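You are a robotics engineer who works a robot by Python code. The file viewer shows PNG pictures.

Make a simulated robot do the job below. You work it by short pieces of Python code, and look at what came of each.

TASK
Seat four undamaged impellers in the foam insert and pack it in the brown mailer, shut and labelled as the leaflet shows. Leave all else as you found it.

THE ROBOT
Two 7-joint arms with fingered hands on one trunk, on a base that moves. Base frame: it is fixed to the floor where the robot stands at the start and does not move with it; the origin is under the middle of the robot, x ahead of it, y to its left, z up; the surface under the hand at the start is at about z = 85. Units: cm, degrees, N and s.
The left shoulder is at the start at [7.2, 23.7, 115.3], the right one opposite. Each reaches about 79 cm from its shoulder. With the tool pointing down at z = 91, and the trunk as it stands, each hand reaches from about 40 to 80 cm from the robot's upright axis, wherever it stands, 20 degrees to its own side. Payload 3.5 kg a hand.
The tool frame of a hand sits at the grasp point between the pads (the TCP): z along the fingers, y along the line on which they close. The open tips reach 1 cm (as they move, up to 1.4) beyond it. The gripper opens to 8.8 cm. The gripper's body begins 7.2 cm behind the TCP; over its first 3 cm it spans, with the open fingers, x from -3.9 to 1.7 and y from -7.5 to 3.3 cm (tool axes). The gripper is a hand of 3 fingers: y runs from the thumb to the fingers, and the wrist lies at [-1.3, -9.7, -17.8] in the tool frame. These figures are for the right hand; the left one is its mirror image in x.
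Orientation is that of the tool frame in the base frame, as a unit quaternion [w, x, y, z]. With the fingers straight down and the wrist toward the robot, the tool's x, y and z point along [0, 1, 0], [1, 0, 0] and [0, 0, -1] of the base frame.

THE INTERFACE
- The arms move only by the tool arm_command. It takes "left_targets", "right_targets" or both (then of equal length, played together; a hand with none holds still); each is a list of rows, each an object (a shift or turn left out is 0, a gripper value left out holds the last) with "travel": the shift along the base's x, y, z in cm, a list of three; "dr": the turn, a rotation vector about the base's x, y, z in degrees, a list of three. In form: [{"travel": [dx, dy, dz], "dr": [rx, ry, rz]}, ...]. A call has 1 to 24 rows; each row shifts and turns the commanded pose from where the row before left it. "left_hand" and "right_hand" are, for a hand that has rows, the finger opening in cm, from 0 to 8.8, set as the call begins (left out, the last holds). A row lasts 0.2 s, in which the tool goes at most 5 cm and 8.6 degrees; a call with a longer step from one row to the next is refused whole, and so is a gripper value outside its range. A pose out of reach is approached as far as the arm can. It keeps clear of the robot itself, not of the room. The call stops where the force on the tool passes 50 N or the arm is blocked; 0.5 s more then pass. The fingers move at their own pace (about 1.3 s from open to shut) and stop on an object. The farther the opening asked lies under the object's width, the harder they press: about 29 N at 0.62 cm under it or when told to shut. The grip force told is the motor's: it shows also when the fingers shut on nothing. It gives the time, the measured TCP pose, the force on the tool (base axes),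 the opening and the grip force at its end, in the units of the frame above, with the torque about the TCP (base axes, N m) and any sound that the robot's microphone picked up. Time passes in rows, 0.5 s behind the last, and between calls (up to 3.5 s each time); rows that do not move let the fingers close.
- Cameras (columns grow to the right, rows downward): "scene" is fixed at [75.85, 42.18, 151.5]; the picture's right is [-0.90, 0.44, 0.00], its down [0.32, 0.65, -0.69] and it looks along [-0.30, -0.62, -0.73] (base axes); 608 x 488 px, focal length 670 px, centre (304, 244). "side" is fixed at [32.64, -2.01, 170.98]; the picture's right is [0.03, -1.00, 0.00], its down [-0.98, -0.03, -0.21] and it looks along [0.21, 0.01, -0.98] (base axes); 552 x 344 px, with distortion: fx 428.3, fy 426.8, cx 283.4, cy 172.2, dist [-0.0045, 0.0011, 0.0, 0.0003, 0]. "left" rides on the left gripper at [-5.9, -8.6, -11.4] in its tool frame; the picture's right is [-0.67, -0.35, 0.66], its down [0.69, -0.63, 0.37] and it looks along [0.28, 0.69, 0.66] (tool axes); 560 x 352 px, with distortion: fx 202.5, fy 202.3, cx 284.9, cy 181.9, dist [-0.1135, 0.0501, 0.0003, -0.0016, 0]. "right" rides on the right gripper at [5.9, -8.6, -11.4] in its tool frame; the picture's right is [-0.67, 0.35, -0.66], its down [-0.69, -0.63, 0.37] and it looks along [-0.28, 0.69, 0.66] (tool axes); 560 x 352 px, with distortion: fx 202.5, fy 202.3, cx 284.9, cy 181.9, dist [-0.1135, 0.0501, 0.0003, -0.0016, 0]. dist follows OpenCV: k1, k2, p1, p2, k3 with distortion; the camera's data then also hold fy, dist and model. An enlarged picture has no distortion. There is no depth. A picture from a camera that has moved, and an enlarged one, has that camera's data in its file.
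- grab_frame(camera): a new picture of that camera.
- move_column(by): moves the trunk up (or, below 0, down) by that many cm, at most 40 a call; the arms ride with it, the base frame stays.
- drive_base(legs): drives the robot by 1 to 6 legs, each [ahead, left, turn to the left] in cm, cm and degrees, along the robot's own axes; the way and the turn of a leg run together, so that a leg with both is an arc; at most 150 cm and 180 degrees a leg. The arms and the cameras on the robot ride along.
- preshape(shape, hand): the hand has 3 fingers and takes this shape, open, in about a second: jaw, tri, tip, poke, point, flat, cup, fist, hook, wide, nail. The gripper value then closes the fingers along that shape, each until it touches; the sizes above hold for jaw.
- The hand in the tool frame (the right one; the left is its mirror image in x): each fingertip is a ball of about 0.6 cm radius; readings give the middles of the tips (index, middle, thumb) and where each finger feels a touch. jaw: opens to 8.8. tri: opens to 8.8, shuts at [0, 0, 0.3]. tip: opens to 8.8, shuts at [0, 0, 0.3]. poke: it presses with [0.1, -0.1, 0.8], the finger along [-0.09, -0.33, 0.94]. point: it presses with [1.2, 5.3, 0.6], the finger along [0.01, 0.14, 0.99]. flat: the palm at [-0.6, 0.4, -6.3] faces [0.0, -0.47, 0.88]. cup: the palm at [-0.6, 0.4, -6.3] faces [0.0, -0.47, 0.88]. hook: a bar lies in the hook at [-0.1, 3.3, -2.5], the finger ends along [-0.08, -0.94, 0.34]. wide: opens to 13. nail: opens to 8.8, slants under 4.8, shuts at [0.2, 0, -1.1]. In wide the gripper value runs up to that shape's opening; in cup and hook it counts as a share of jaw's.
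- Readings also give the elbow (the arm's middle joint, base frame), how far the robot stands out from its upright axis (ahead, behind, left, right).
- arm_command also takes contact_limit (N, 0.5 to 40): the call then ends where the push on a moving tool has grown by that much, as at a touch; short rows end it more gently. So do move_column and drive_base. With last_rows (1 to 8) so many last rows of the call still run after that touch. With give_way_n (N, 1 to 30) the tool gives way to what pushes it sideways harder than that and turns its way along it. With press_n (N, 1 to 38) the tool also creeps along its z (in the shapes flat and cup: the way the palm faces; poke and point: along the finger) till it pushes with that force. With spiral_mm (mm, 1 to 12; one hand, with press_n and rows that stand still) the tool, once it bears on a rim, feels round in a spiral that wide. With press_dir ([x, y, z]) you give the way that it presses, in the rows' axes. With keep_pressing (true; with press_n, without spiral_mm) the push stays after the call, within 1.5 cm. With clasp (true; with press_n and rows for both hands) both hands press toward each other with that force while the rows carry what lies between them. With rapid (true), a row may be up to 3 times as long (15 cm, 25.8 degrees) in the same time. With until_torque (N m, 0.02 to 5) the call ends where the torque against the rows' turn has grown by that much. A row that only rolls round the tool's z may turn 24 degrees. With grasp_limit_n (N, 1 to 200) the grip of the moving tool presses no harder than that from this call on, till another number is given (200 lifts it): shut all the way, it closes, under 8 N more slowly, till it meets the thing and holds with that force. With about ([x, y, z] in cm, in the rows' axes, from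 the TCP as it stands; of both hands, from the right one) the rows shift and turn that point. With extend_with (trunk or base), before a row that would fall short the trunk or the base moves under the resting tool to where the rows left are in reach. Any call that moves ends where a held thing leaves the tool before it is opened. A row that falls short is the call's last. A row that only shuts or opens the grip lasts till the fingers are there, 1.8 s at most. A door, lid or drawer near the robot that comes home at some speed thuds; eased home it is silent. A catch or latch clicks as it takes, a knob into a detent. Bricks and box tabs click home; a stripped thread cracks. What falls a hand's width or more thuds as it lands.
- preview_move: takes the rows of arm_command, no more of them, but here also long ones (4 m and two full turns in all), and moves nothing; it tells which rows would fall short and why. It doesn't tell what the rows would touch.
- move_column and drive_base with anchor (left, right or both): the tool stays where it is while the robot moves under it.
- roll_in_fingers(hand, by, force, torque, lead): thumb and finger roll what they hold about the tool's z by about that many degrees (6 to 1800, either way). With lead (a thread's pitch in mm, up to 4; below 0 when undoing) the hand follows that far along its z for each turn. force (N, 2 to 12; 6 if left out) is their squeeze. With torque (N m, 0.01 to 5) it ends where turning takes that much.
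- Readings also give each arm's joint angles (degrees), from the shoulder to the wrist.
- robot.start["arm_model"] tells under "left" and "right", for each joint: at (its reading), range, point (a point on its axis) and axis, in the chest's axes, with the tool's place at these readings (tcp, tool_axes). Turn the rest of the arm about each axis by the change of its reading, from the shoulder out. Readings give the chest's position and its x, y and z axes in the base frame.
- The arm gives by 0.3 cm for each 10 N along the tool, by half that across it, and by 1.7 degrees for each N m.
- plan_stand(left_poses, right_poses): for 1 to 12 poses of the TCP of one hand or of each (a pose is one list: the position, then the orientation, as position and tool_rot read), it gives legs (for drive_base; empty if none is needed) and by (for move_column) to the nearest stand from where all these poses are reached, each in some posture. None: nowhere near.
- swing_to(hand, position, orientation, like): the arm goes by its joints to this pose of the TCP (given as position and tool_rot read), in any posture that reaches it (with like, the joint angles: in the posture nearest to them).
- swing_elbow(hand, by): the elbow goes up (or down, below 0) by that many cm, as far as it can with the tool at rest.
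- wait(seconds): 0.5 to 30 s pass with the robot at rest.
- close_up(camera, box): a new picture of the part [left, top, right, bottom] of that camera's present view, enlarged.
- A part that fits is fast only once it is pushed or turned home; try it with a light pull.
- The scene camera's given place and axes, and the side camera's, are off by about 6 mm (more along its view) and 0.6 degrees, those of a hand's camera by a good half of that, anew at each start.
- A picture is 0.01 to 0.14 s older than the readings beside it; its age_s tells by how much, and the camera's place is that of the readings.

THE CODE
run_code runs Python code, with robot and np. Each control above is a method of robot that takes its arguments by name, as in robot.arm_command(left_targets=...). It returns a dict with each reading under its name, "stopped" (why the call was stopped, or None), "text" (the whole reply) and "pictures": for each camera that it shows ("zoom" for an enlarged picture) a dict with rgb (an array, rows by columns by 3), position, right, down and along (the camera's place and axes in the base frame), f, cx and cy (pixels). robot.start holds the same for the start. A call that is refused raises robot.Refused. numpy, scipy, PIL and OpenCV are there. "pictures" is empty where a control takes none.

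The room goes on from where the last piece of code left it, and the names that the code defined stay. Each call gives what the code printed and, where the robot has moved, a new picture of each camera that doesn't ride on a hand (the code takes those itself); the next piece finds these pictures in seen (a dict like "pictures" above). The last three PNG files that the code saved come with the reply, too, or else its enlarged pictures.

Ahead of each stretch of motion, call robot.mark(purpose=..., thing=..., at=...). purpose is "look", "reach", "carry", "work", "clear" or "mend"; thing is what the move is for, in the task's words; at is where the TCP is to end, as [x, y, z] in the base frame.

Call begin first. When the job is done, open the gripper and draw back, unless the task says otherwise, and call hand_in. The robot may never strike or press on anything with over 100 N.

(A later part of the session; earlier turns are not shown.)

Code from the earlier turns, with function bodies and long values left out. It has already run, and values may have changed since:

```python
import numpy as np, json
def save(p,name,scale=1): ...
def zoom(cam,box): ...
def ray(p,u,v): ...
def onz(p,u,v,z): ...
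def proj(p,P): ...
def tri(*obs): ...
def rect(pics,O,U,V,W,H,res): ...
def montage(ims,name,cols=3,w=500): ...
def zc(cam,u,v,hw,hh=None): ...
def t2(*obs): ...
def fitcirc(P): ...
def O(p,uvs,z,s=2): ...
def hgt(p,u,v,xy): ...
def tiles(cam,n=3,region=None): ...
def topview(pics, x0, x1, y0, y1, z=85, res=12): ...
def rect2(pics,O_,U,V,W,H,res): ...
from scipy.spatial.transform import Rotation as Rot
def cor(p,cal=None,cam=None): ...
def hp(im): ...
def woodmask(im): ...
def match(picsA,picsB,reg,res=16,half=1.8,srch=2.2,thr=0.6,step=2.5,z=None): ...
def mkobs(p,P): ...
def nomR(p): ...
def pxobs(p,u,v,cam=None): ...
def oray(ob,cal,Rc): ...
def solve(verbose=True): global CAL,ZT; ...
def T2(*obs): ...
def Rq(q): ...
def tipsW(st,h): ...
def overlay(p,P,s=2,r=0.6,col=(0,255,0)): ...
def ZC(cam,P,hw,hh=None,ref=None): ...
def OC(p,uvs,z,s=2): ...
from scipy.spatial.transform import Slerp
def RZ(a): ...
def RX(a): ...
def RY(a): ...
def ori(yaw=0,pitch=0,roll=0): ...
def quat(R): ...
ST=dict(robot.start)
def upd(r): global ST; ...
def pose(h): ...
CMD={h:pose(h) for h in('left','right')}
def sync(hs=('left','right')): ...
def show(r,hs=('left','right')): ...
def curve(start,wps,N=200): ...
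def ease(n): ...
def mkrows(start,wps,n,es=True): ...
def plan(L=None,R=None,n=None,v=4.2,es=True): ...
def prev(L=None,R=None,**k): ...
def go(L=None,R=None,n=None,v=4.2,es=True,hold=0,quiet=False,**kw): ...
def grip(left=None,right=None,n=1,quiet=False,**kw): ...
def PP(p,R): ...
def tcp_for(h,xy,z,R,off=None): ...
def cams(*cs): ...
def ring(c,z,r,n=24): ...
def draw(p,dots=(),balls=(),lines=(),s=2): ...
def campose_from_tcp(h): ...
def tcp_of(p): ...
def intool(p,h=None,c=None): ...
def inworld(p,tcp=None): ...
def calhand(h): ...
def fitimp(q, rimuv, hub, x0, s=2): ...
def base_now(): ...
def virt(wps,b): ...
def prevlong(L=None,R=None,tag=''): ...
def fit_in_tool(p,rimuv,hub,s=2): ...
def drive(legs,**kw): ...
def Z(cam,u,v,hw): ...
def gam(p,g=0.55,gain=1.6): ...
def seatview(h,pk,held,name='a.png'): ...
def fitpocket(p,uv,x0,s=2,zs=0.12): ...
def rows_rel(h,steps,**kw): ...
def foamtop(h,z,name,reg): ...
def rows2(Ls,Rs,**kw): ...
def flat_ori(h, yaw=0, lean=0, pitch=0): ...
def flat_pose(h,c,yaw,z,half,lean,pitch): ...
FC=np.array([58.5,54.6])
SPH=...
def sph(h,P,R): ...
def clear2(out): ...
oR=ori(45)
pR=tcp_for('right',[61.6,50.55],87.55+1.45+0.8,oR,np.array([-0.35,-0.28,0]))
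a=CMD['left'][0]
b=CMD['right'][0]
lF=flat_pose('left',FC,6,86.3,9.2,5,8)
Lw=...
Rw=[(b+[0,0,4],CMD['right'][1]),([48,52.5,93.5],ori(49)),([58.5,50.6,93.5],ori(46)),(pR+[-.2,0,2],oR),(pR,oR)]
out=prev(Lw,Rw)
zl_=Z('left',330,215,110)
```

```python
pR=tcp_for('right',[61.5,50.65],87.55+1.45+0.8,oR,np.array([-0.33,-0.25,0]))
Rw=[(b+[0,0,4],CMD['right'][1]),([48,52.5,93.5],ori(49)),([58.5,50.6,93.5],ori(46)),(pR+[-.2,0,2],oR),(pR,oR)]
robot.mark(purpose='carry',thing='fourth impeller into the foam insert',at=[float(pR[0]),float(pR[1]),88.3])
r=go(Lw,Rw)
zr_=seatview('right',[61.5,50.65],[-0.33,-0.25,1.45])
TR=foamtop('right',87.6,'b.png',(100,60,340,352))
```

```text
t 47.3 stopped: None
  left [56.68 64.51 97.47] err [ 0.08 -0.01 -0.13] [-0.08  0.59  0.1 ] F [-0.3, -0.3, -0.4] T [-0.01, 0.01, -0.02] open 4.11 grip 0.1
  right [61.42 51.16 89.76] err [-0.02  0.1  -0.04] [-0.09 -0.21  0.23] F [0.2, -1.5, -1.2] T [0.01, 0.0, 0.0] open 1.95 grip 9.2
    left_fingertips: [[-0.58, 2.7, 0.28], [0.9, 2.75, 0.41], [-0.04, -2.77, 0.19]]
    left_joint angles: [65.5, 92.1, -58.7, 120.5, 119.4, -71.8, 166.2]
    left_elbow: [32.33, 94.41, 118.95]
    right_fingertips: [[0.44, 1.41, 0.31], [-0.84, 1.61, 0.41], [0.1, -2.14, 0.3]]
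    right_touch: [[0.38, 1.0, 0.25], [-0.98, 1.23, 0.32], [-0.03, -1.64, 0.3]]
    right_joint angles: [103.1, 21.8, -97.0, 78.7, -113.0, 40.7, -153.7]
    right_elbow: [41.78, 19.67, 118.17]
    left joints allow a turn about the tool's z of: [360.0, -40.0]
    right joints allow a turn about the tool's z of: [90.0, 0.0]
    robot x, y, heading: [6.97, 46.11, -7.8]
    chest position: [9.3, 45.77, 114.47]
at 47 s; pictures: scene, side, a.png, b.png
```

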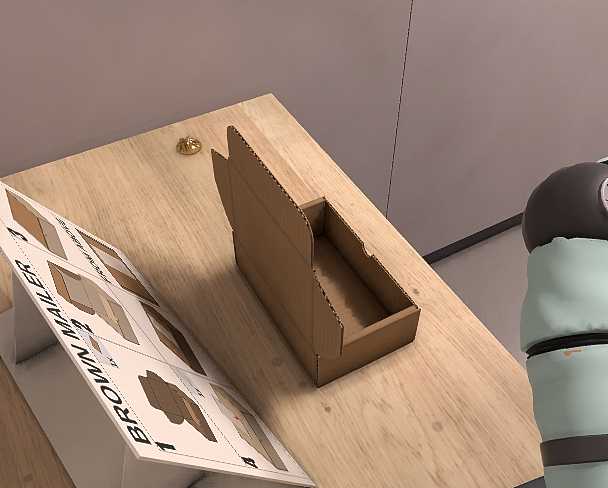

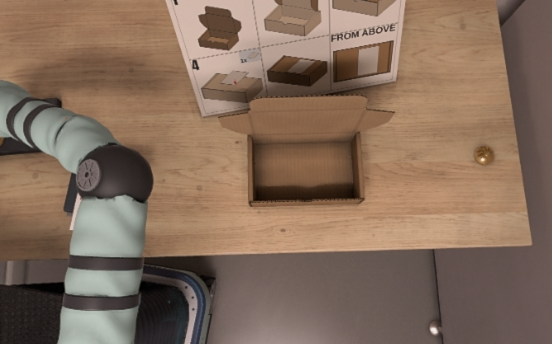

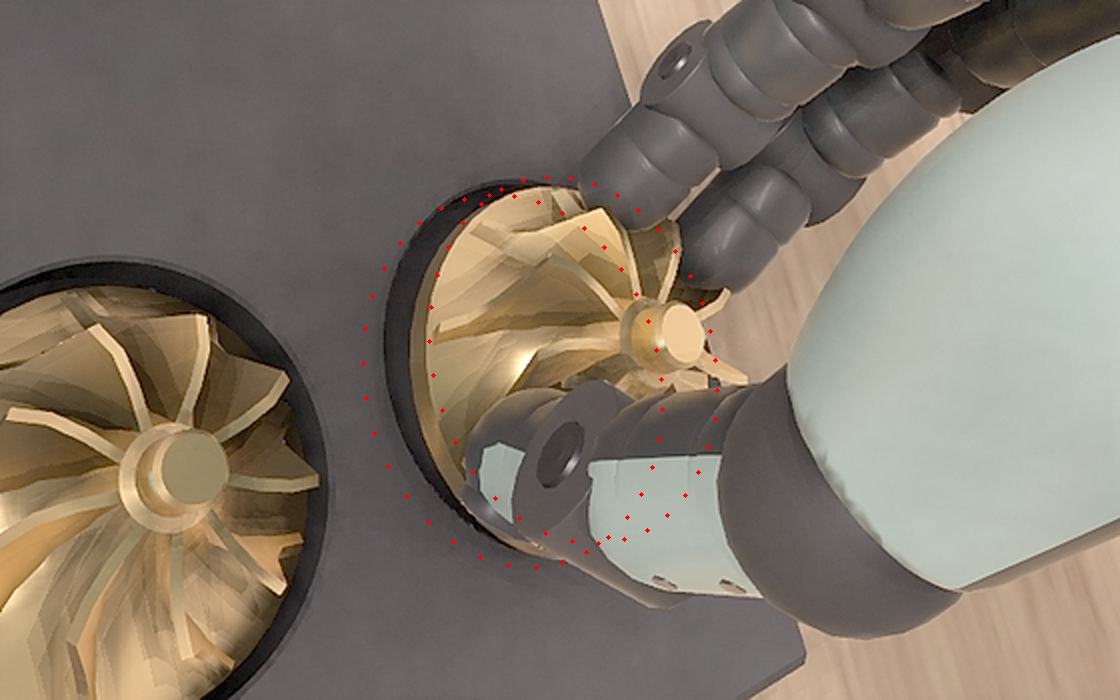

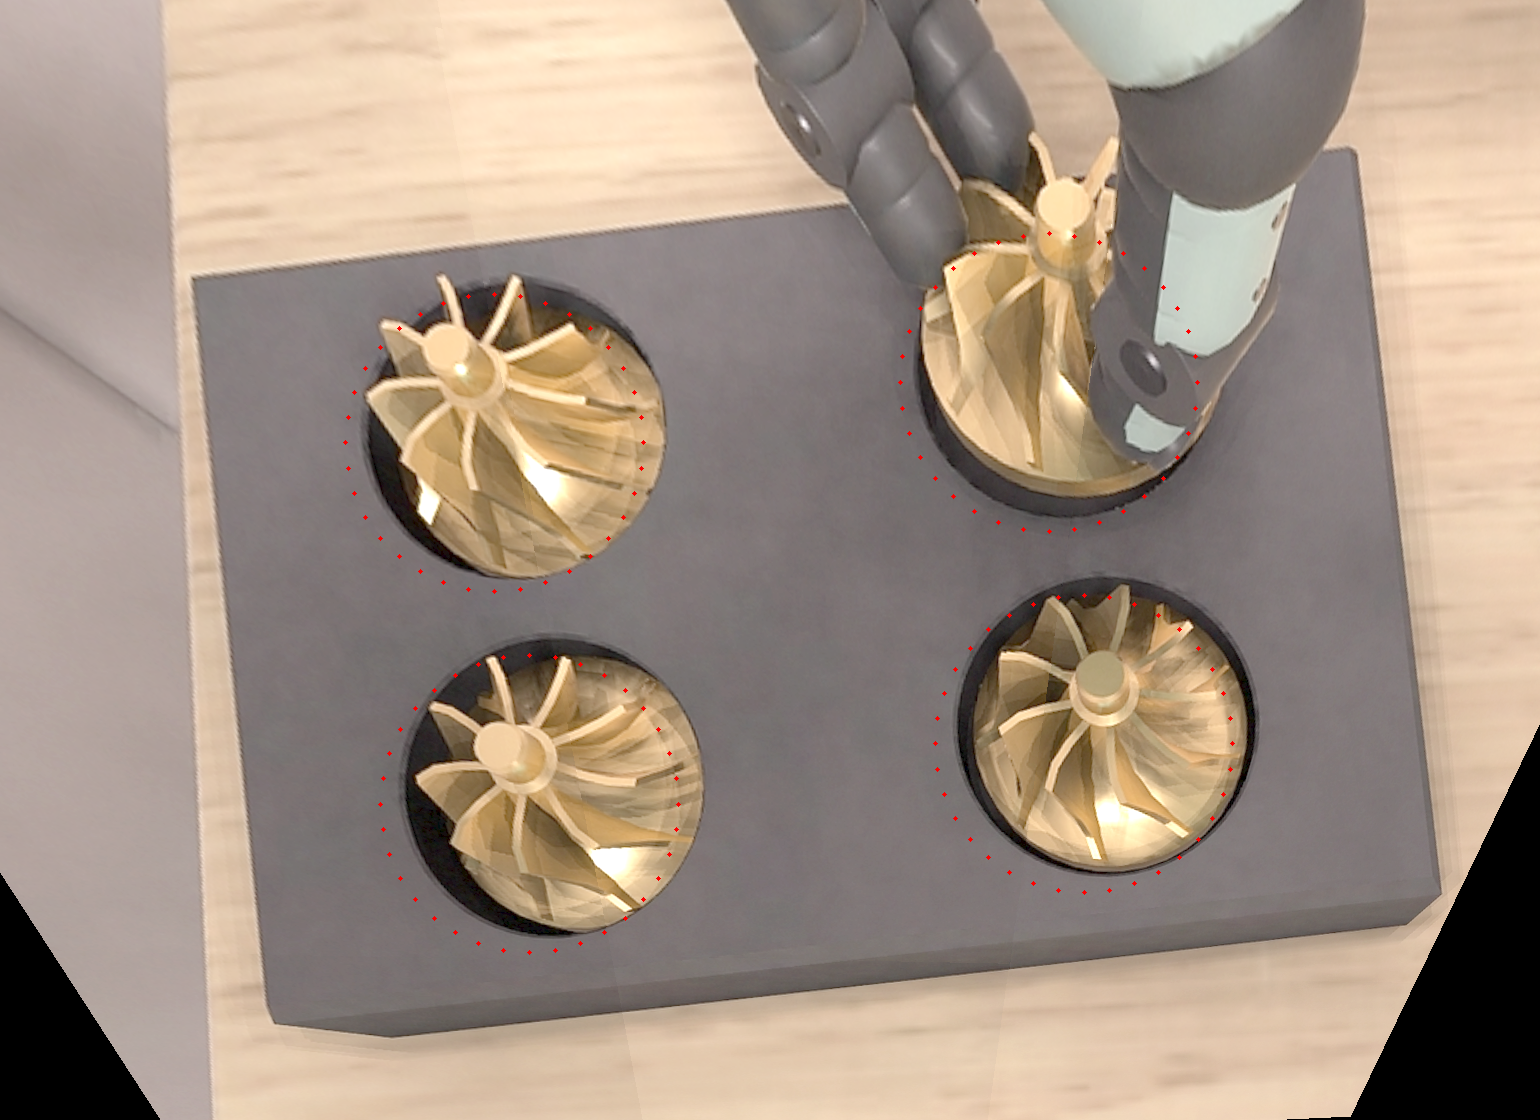

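```python
H=fit_in_tool(zr_,[(570,187),(520,191),(475,215),(442,265),(427,330),(429,390),(447,450),(462,480),(710,385)],(684,334));print(H)
P,R=CMD['right'];held=P+R.apply(H[0]);print(held)
d=np.array([61.64,50.76])-held[:2];print(d)
if np.linalg.norm(d)<0.4:
    r=rows_rel('right',[[d[0]*.7,d[1]*.7,-.15],[d[0]*.3,d[1]*.3,-.2],[0,0,-.25],[0,0,-.2],[0,0,-.15],[0,0,-.15],[0,0,-.1]],contact_limit=2.5)
    zr_=seatview('right',[61.64,50.76],H[0])
```

```text
(array([-0.32, -0.43,  1.42]), array([-0.33,  2.03]), array([ 0.01, -0.01,  0.01, -0.  , -0.01, -0.  , -0.  ,  0.01, -0.  ,
        0.  ,  0.  , -0.  , -0.  ,  0.01]))
[61.36 50.53 88.38]
[0.28 0.23]
t 48.9 stopped: None
  right [61.8  51.26 88.75] err [ 0.08 -0.03  0.15] [ 0.06 -0.15  0.08] F [0.2, -0.2, -1.0] T [0.01, 0.02, 0.01] open 1.95 grip 8.7
    right_fingertips: [[0.54, 1.3, 0.3], [-0.84, 1.61, 0.41], [0.01, -2.08, 0.28]]
    right_touch: [[0.38, 0.99, 0.33], [-0.93, 1.18, 0.39], [-0.01, -1.76, 0.33]]
    right_joint angles: [101.9, 20.4, -97.3, 76.5, -112.7, 40.0, -154.5]
    right_elbow: [41.95, 20.4, 117.15]
    right joints allow a turn about the tool's z of: [90.0, 0.0]
    robot x, y, heading: [6.97, 46.11, -7.8]
    chest position: [9.29, 45.77, 114.47]
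at 49 s; pictures: scene, side, a.png
```

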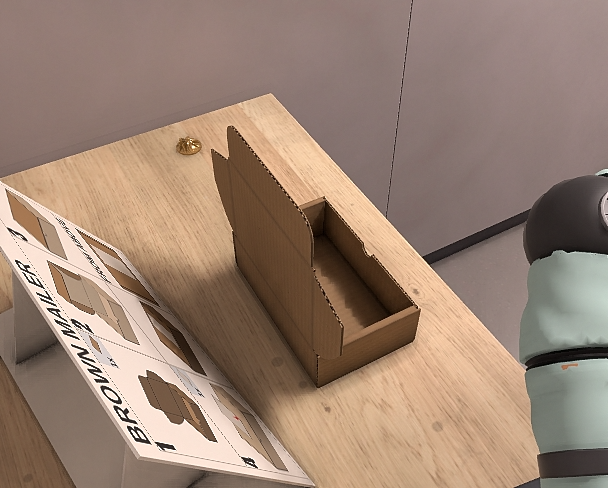

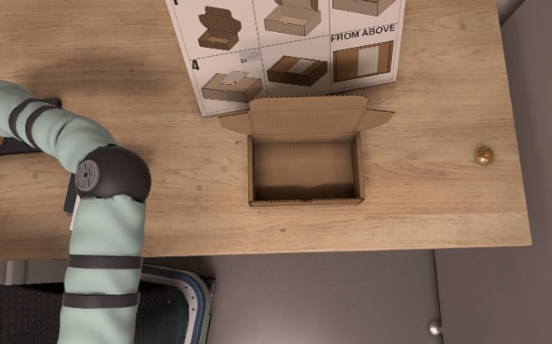

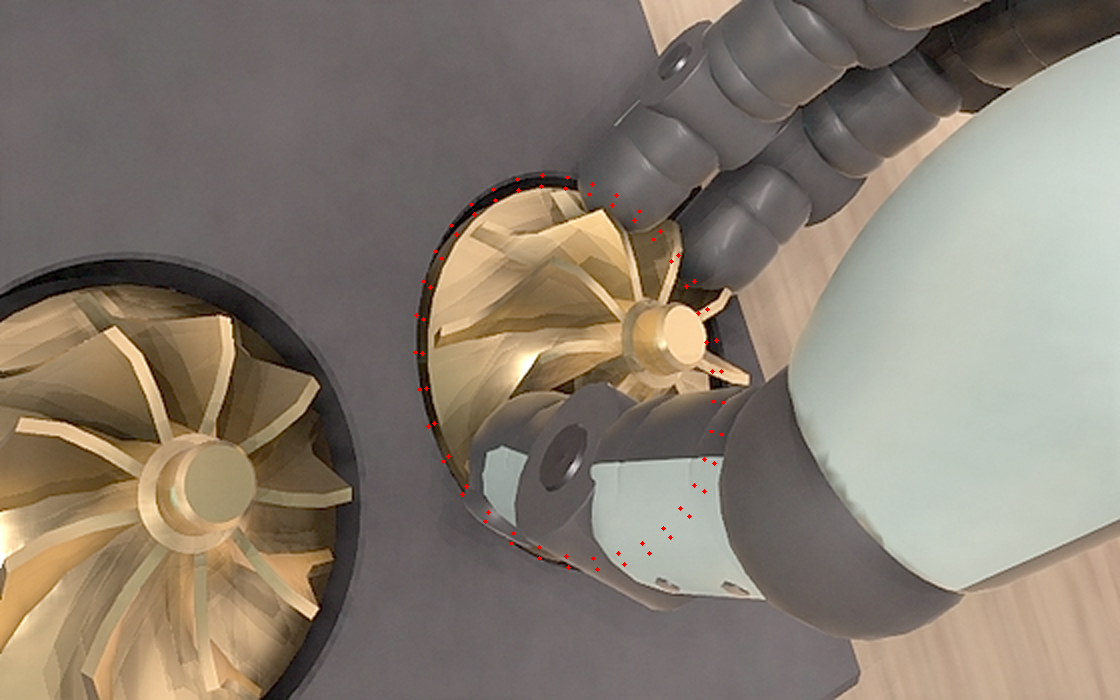

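```python
r=go(R=[(CMD['right'][0]+[0,0,-0.17],CMD['right'][1])],n=1,quiet=True)
robot.mark(purpose='clear',thing='seated impeller',at=[61.7,51.3,92.0])
r=grip(right=4.0)
robot.mark(purpose='reach',thing='foam insert',at=[float(x) for x in lF[0]])
r=upd(robot.preshape(shape='flat',hand='left'));show(r,['left'])
c=cams('left','right');save(gam(c['left'],.7,1.2),'a.png',2);save(gam(c['right'],.7,1.2),'b.png',2)
print(tipsW(ST,'left'))
```

```text
t 50.6 stopped: None
  right [61.62 51.47 88.53] err [-0.1   0.18  0.1 ] [ 0.06 -0.15  0.08] F [0.4, 0.7, 0.9] T [0.02, -0.01, 0.0] open 3.98 grip 0.1
    right_mean force: [0.01, 0.02, -0.01]
    right_fingertips: [[0.46, 2.51, 0.37], [-0.93, 2.61, 0.34], [-0.02, -2.7, 0.33]]
    right_joint angles: [101.8, 20.2, -97.4, 76.4, -113.1, 39.9, -154.1]
    right_elbow: [41.77, 20.34, 117.07]
    right joints allow a turn about the tool's z of: [90.0, 0.0]
    robot x, y, heading: [6.97, 46.11, -7.8]
    chest position: [9.28, 45.77, 114.47]
t 51.5 stopped: None
  left [56.66 64.53 97.51] err [ 0.06  0.01 -0.09] [-0.08  0.59  0.1 ] F [0.3, 0.0, 0.8] T [-0.01, 0.0, -0.04] open 8.05 grip 0.0
    left_fingertips: [[-0.93, 7.93, -1.88], [0.86, 8.62, -1.39], [-4.14, 4.26, -3.8]]
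    left_joint angles: [65.5, 92.2, -58.7, 120.5, 119.5, -71.8, 166.0]
    left_elbow: [32.33, 94.41, 118.95]
    robot x, y, heading: [6.97, 46.11, -7.8]
    chest position: [9.28, 45.77, 114.47]
[[57.67 70.58 92.06]
 [56.02 70.36 90.99]
 [60.35 70.46 96.56]]
at 52 s; pictures: scene, side, a.png, b.png
```

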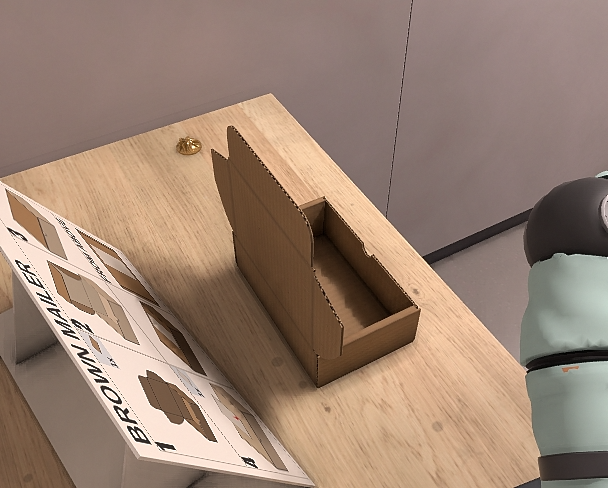

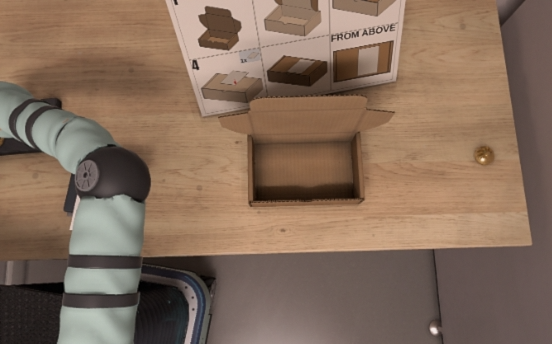

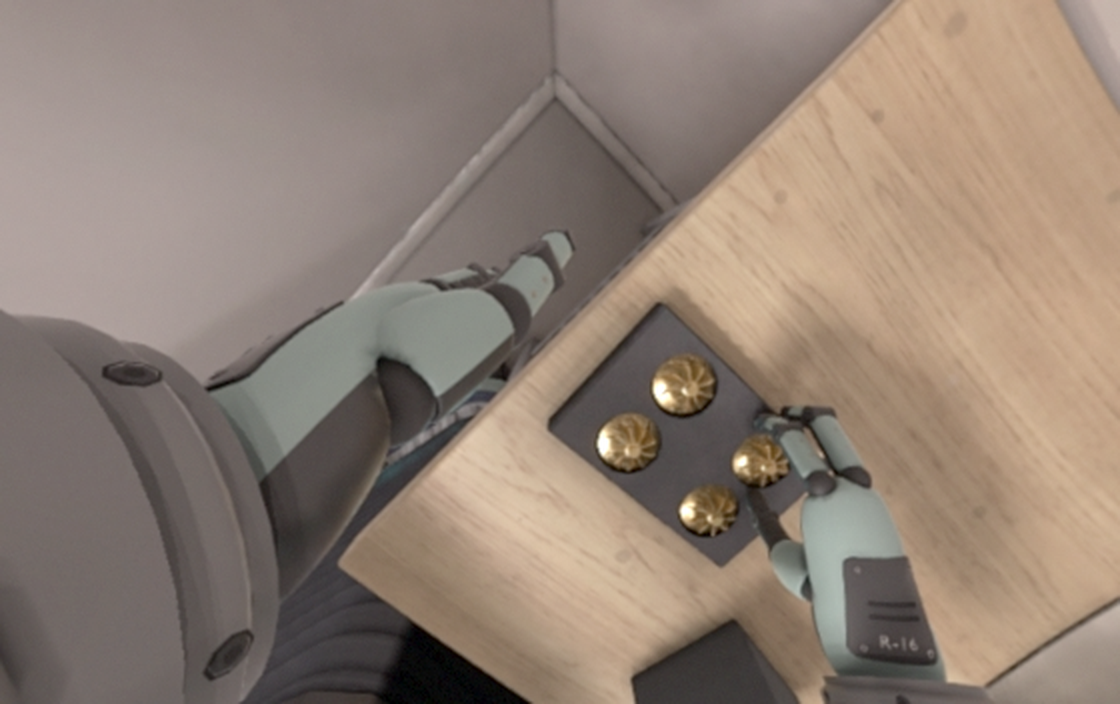

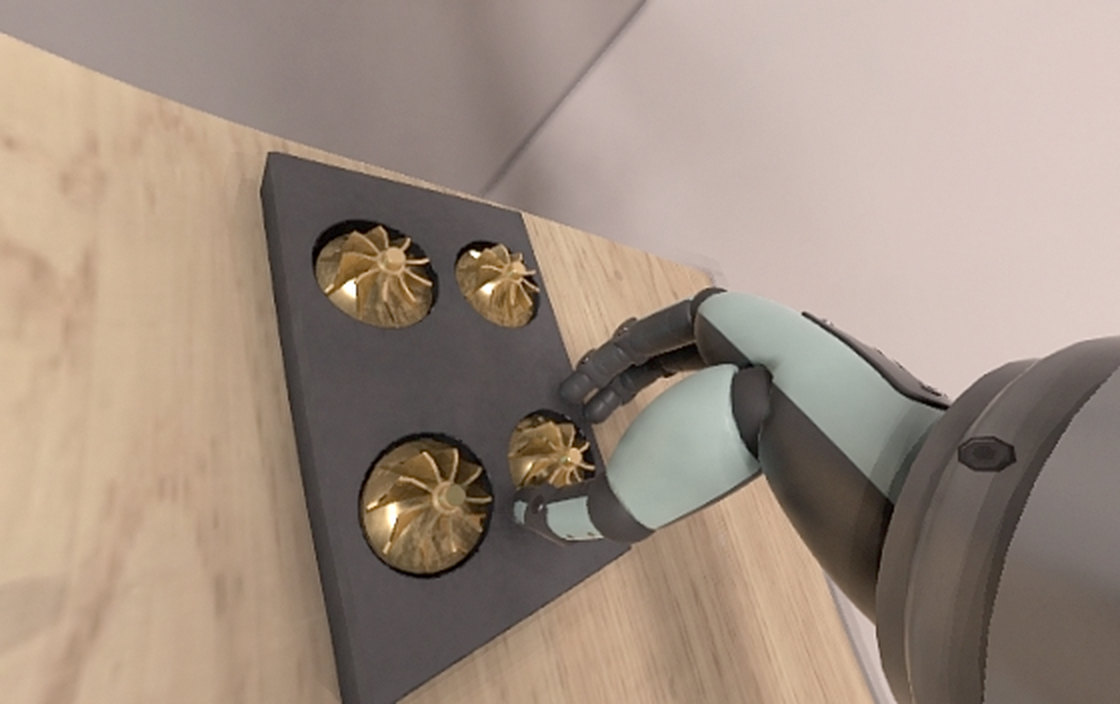

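```python
zl_=Z('left',235,160,70)
q=intool(zl_);q['cam']='fixed';q['rgb']=gam(zl_,.7,1.3)
fv=np.array([0,.882,.471]);nv=np.array([0,-.471,.882])
tl=np.array(ST['left_fingertips'])
lines=[]
for t in tl[:2]:
    lines.append([t,t-8*fv])
save(draw(q,balls=tl,lines=lines),'a.png')
zl2=Z('left',410,240,70);save(gam(zl2,.7,1.3),'b.png',2)
print(robot.start['arm_model'].keys())
```

```text
dict_keys(['left', 'right'])
at 52 s; pictures: a.png, b.png
```

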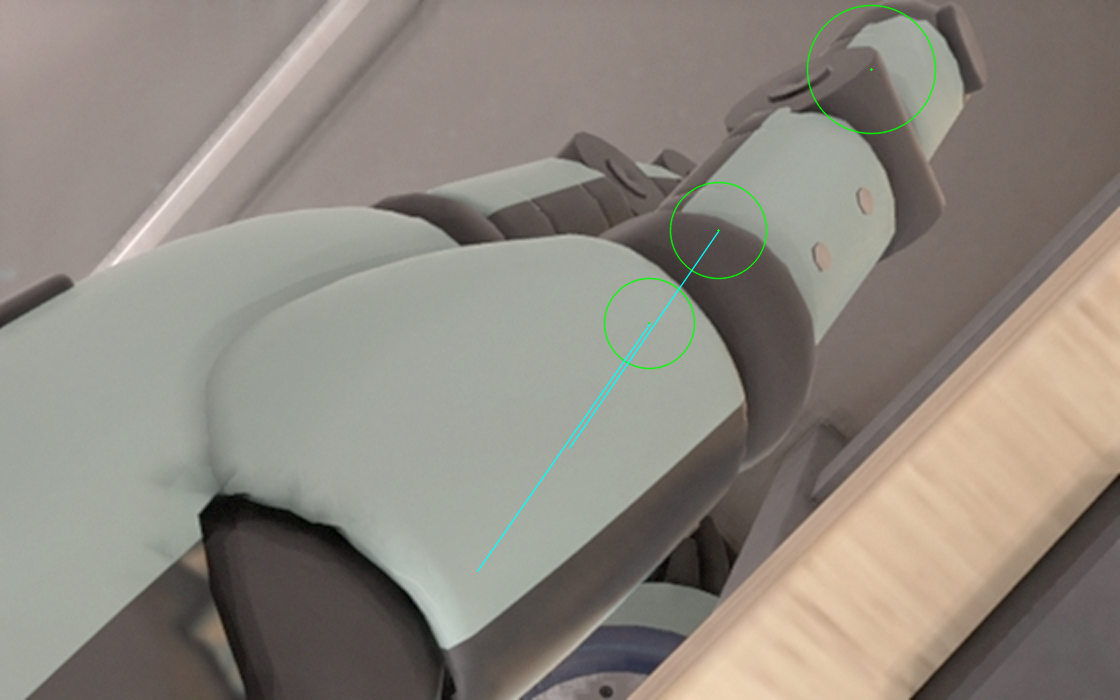

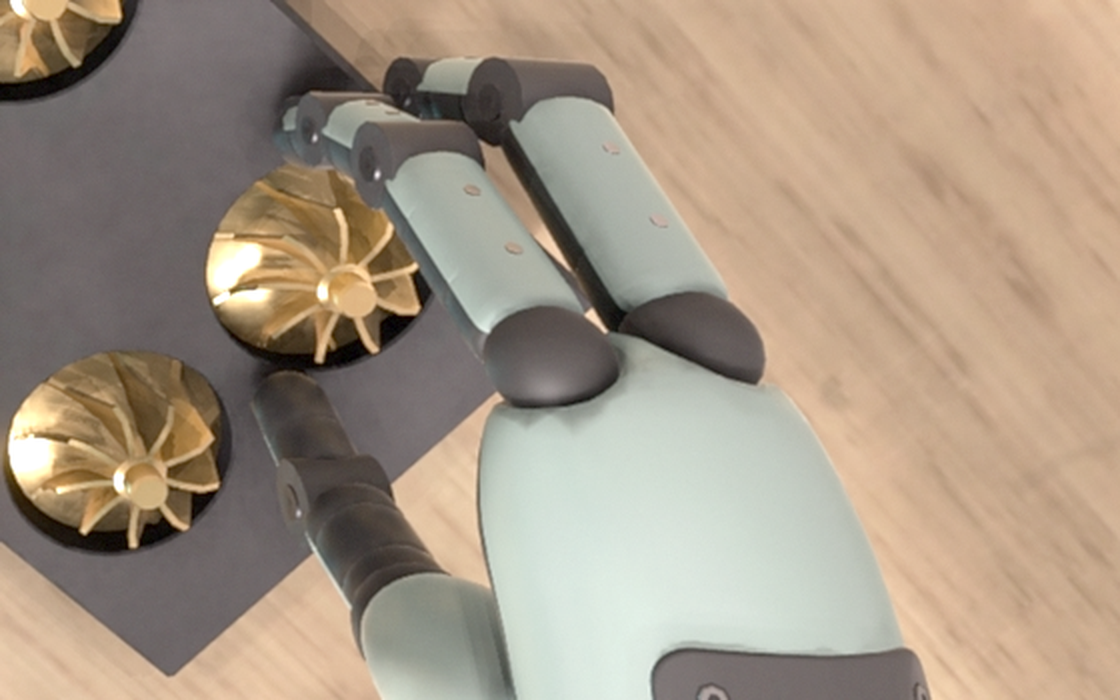

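```python
def onx(q,u,v,x):
    o,d=ray(q,u/2,v/2);X=o+d*(x-o[0])/d[0];return X,round(X@fv,2),round(X@nv,2)
def onf(q,u,v,f):
    o,d=ray(q,u/2,v/2);X=o+d*(f-o@fv)/(d@fv);return X,round(X@fv,2),round(X@nv,2)
print('PIP cap',onx(q,627,178,-1.65),onf(q,627,178,2.6))
print('PIP back edge',onx(q,583,131,-1.55),onf(q,583,131,2.6))
print('DIP back edge',onx(q,670,149,-1.5),onf(q,670,149,4.9))
print('MCP back',onx(q,400,194,-0.9),onf(q,400,194,-1))
print('prox back',onx(q,500,170,-0.9),onf(q,500,170,1))
# joint caps of the right hand (jaw) by triangulation, for link lengths
zr2=Z('right',310,175,60);save(gam(zr2,.6,1.6),'a.png',2)
```

```text
PIP cap (array([-1.65,  5.33, -4.5 ]), np.float64(2.58), np.float64(-6.48)) (array([-1.64,  5.35, -4.49]), np.float64(2.6), np.float64(-6.48))
PIP back edge (array([-1.55,  6.23, -4.76]), np.float64(3.25), np.float64(-7.14)) (array([-1.72,  5.63, -5.03]), np.float64(2.6), np.float64(-7.09))
DIP back edge (array([-1.5 ,  7.76, -3.14]), np.float64(5.37), np.float64(-6.43)) (array([-1.61,  7.34, -3.35]), np.float64(4.9), np.float64(-6.41))
MCP back (array([-0.9 ,  3.83, -6.73]), np.float64(0.2), np.float64(-7.74)) (array([-1.35,  2.68, -7.15]), np.float64(-1.0), np.float64(-7.57))
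prox back (array([-0.9 ,  5.71, -5.41]), np.float64(2.49), np.float64(-7.47)) (array([-1.38,  4.32, -5.98]), np.float64(1.0), np.float64(-7.31))
at 52 s; pictures: a.png
```

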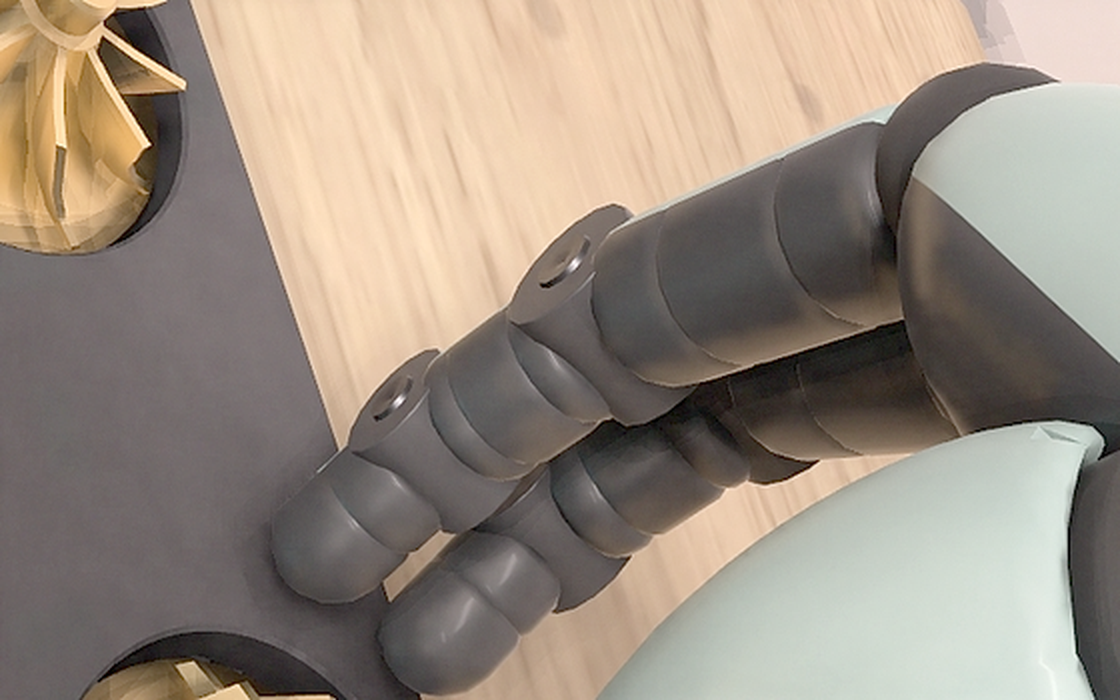

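```python
TIPS={'left':np.array([[-0.93,7.93,-1.88],[0.86,8.62,-1.39]]),'right':np.array([[0.93,7.93,-1.88],[-0.86,8.62,-1.39]])}
def flat_pose(h,c,yaw,zmid,half,lean=17,pitch=6,tw=3):
    s=1 if h=='left' else -1
    R=flat_ori(h,yaw+s*tw,lean,pitch);t=R.apply(TIPS[h]);ref=np.r_[t.mean(0)[:2],t[1,2]]
    return np.array([c[0],c[1],zmid])+RZ(yaw).apply([0,s*half,0])-ref,R
FC=np.array([58.6,54.5]);FY=6.1
BY=3.35;BC=np.array([50.85,-5.47])
for pitch,tw in[(6,3),(6,0),(2,3)]:
    l=flat_pose('left',FC,FY,85.85,9.15,17,pitch,tw);r_=flat_pose('right',FC,FY,85.85,9.15,17,pitch,tw)
    print(pitch,tw,l[0],r_[0],RZ(-FY).apply(l[0]+l[1].apply(TIPS['left'])-[*FC,85.1]).ravel())
    up=np.array([0,0,10.])
    prevlong([(l[0]+[0,2,3],l[1]),l,(l[0]+up,l[1]),(l[0]+up+[-5,0,0],l[1])],[(CMD['right'][0]+[0,-5,8],CMD['right'][1]),(r_[0]+[0,-4,6],r_[1]),r_,(r_[0]+up,r_[1]),(r_[0]+up+[-5,0,0],r_[1])])
    for b in[(2,-8,3.3),(0,-8,3.3),(2,-12,-7.8)]:
        l2=flat_pose('left',BC,BY,86.05,9.15,17,pitch,tw);r2=flat_pose('right',BC,BY,86.05,9.15,17,pitch,tw)
        prevlong(virt([(l2[0]+up,l2[1]),(l2[0]+up,l2[1]),(l2[0]+up,l2[1]),l2],b),[(CMD['right'][0]+[0,-5,8],CMD['right'][1]),(r_[0]+[0,-4,6],r_[1])]+virt([(r2[0]+up,r2[1]),r2],b),'    box '+str(b))
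```

```text
6 3 [58.22 56.59 91.01] [58.67 52.38 91.01] [ 0.85  9.12  1.77 -0.85  9.18  0.75]
 every row is in reach
    box (2, -8, 3.3) left hand would fall short: row 4 (row 4: the arm would meet the other arm; short by 9.8 cm and 0.0 degrees; the last pose is in reach with the trunk moved by -15.0 cm; with extend_with the robot looks for a place from which the rows are in reach)|right hand would fall short: row 2, 3, 4 (row 2: the arm would meet the other arm; short by 3.6 cm and 130.0 degrees; another posture of the arm reaches the last pose; with extend_with the robot looks for a place from which the rows are in reach)
    box (0, -8, 3.3) left hand would fall short: row 1, 2 (row 1: the arm would meet the other arm; short by 0.7 cm and 0.0 degrees; the last pose is in reach with the trunk moved by -15.0 cm; with extend_with the robot looks for a place from which the rows are in reach)|right hand would fall short: row 2 (row 2: the arm would meet the other arm; short by 3.7 cm and 131.0 degrees; another posture of the arm reaches the last pose; with extend_with the robot looks for a place from which the rows are in reach)
    box (2, -12, -7.8) every row is in reach
6 0 [57.85 56.57 91.01] [58.31 52.32 91.01] [ 0.85  9.08  1.77 -0.85  9.22  0.75]
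 every row is in reach
    box (2, -8, 3.3) left hand would fall short: row 4 (row 4: the arm would meet the other arm; short by 9.8 cm and 0.0 degrees; the last pose is in reach with the trunk moved by -15.0 cm; with extend_with the robot looks for a place from which the rows are in reach)|right hand would fall short: row 2, 3, 4 (row 2: the arm would meet the other arm; short by 3.9 cm and 128.0 degrees; another posture of the arm reaches the last pose; with extend_with the robot looks for a place from which the rows are in reach)
    box (0, -8, 3.3) left hand would fall short: row 1, 2 (row 1: the arm would meet the other arm; short by 0.6 cm and 0.0 degrees; the last pose is in reach with the trunk moved by -15.0 cm; with extend_with the robot looks for a place from which the rows are in reach)|right hand would fall short: row 2 (row 2: the arm would meet the other arm; short by 3.9 cm and 129.0 degrees; another posture of the arm reaches the last pose; with extend_with the robot looks for a place from which the rows are in reach)
    box (2, -12, -7.8) every row is in reach
2 3 [58.54 56.64 90.98] [58.99 52.4  90.98] [ 0.88  9.12  1.65 -0.88  9.18  0.75]
 every row is in reach
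    box (2, -8, 3.3) left hand would fall short: row 2 (row 2: the arm would meet the other arm; short by 0.3 cm and 0.0 degrees; the last pose is in reach with the trunk moved by -15.0 cm; with extend_with the robot looks for a place from which the rows are in reach)|right hand would fall short: row 2 (row 2: the arm would meet the other arm; short by 3.5 cm and 135.0 degrees; another posture of the arm reaches the last pose; with extend_with the robot looks for a place from which the rows are in reach)
    box (0, -8, 3.3) left hand would fall short: row 1, 2 (row 1: the arm would meet the other arm; short by 0.9 cm and 1.0 degrees; the last pose is in reach with the trunk moved by -15.0 cm; with extend_with the robot looks for a place from which the rows are in reach)|right hand would fall short: row 2 (row 2: the arm would meet the other arm; short by 3.5 cm and 134.0 degrees; another posture of the arm reaches the last pose; with extend_with the robot looks for a place from which the rows are in reach)
    box (2, -12, -7.8) every row is in reach
at 52 s; pictures: scene, side
```

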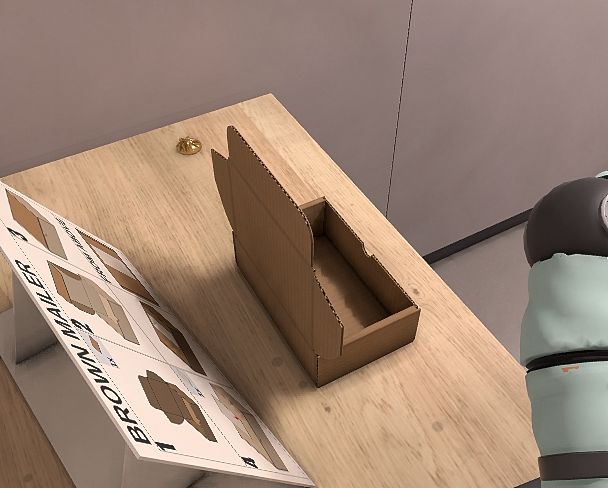

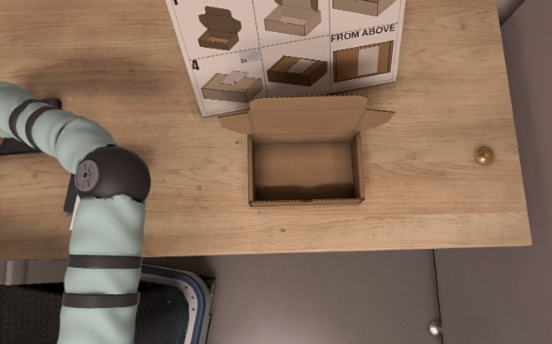

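```python
rH=flat_pose('right',FC,FY,89.5,12.0);a=CMD['right'][0]
Rw=[(a+[0,0,3.5],CMD['right'][1]),([60.5,48,94.5],Slerp([0,1],Rot.concatenate([CMD['right'][1],rH[1]]))(0.2)),rH]
out=prev(R=Rw);n=len(out['right'][0]);out['left']=(None,None,[CMD['left'][0]]*(n+1),[CMD['left'][1]]*(n+1));print(clear2(out),rH[0])
if n<=24 and clear2(out).min()>4:
    robot.mark(purpose='reach',thing='foam insert',at=[float(x) for x in flat_pose('right',FC,FY,85.85,9.15)[0]])
    r=go(R=Rw,quiet=True);print(r['stopped'])
    if not r['stopped']:
        r=upd(robot.preshape(shape='flat',hand='right'));show(r)
        print(tipsW(ST,'right'))
        c=cams('left','right');save(gam(c['left'],.7,1.2),'a.png',2);save(gam(c['right'],.7,1.2),'b.png',2)
```

```text
19 rows: every row is in reach
right fingertips at the last pose, as now bent (base frame): [[59.7, 48.1, 92.6], [58.3, 47.9, 92.6], [58.6, 51.7, 96.4]]
[10.2  9.9 10.1 11.4 13.1 13.7 13.2 12.9 12.7 12.6 12.6 12.8 12.8 12.5
 12.2 11.9 11.6 11.3 11.1 11.1] [58.97 49.55 94.66]
None
t 56.7 stopped: None
  left [56.66 64.52 97.51] err [ 0.06  0.   -0.09] [-0.08  0.59  0.1 ] F [-0.1, 0.8, -0.5] T [-0.01, -0.01, 0.02] open 8.05 grip 0.2
  right [58.8  49.54 94.66] err [-0.17 -0.01 -0.  ] [-0.06  0.06  0.16] F [0.2, 0.5, 0.1] T [-0.05, 0.0, 0.0] open 8.07 grip 0.1
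    left_fingertips: [[-1.01, 8.07, -2.05], [0.89, 8.93, -1.67], [-3.36, 4.76, -4.01]]
    left_joint angles: [65.8, 92.5, -58.5, 120.7, 119.9, -72.1, 166.1]
    left_elbow: [32.07, 94.32, 119.19]
    right_fingertips: [[0.83, 7.53, -1.59], [-0.91, 8.26, -0.97], [3.91, 4.6, -4.01]]
    right_joint angles: [104.5, 24.3, -86.6, 79.2, -105.6, 81.8, -49.7]
    right_elbow: [41.57, 18.9, 119.34]
    robot x, y, heading: [6.97, 46.11, -7.8]
    chest position: [9.26, 45.74, 114.3]
[[60.42 43.16 90.59]
 [58.8  42.99 89.46]
 [63.07 43.68 94.67]]
at 57 s; pictures: scene, side, a.png, b.png
```

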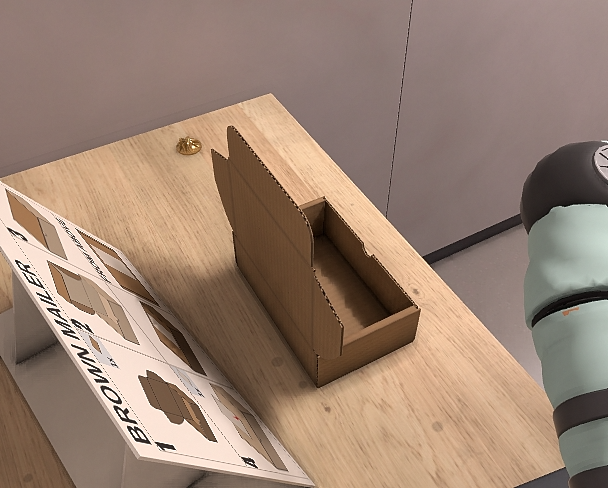

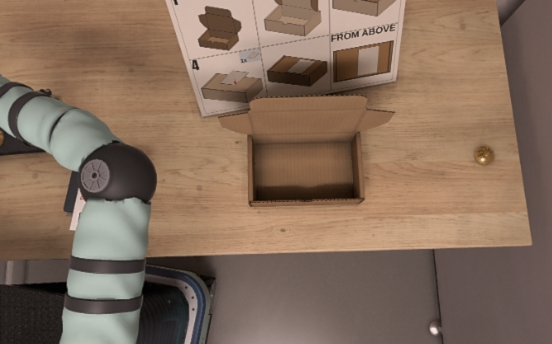

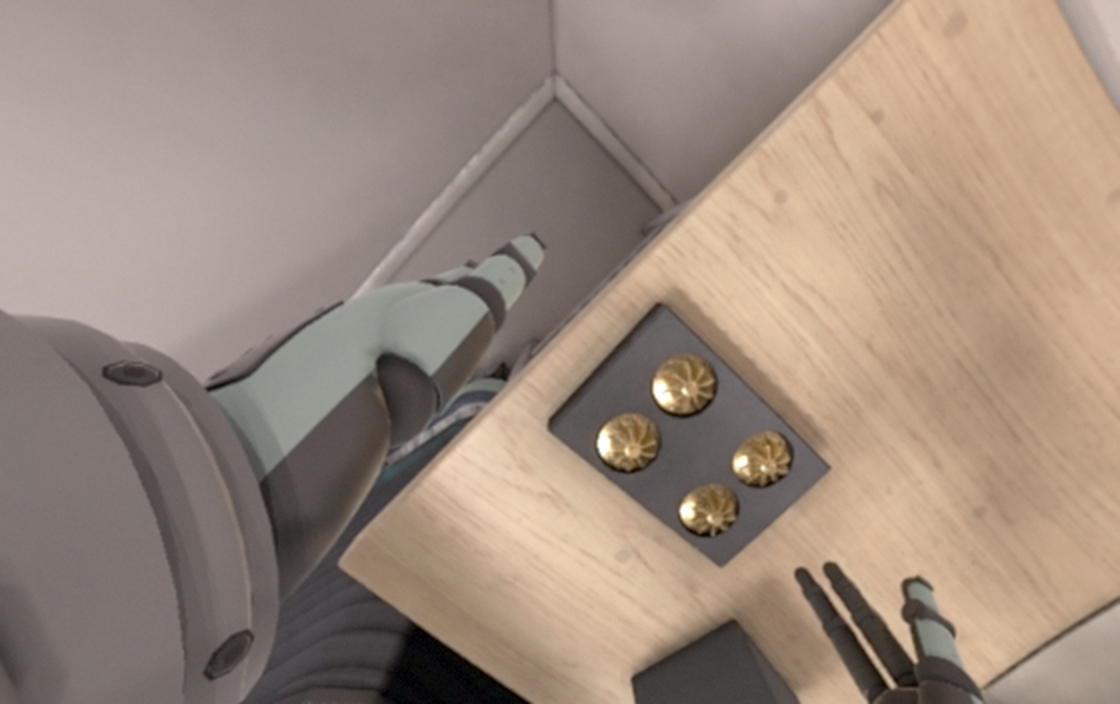

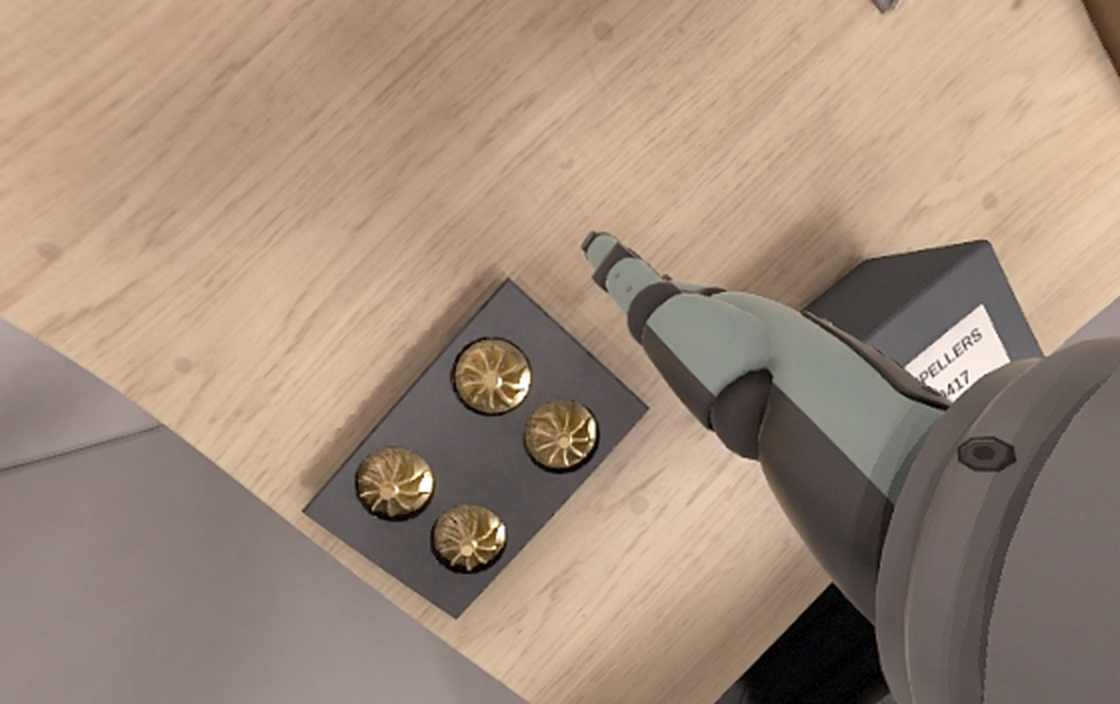

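```python
zl_=Z('left',240,150,45);zr_=Z('right',330,150,45)
montage([gam(zl_,.7,1.3),gam(zr_,.7,1.3)],'a.png',1,1120)
for h,reg in(('left',(250,120,440,320)),):
    TL=foamtop(h,87.55,'b.png',reg)
TR=foamtop('right',87.6,'c.png',(130,110,340,330))
```

```text
at 57 s; pictures: a.png, b.png, c.png
```

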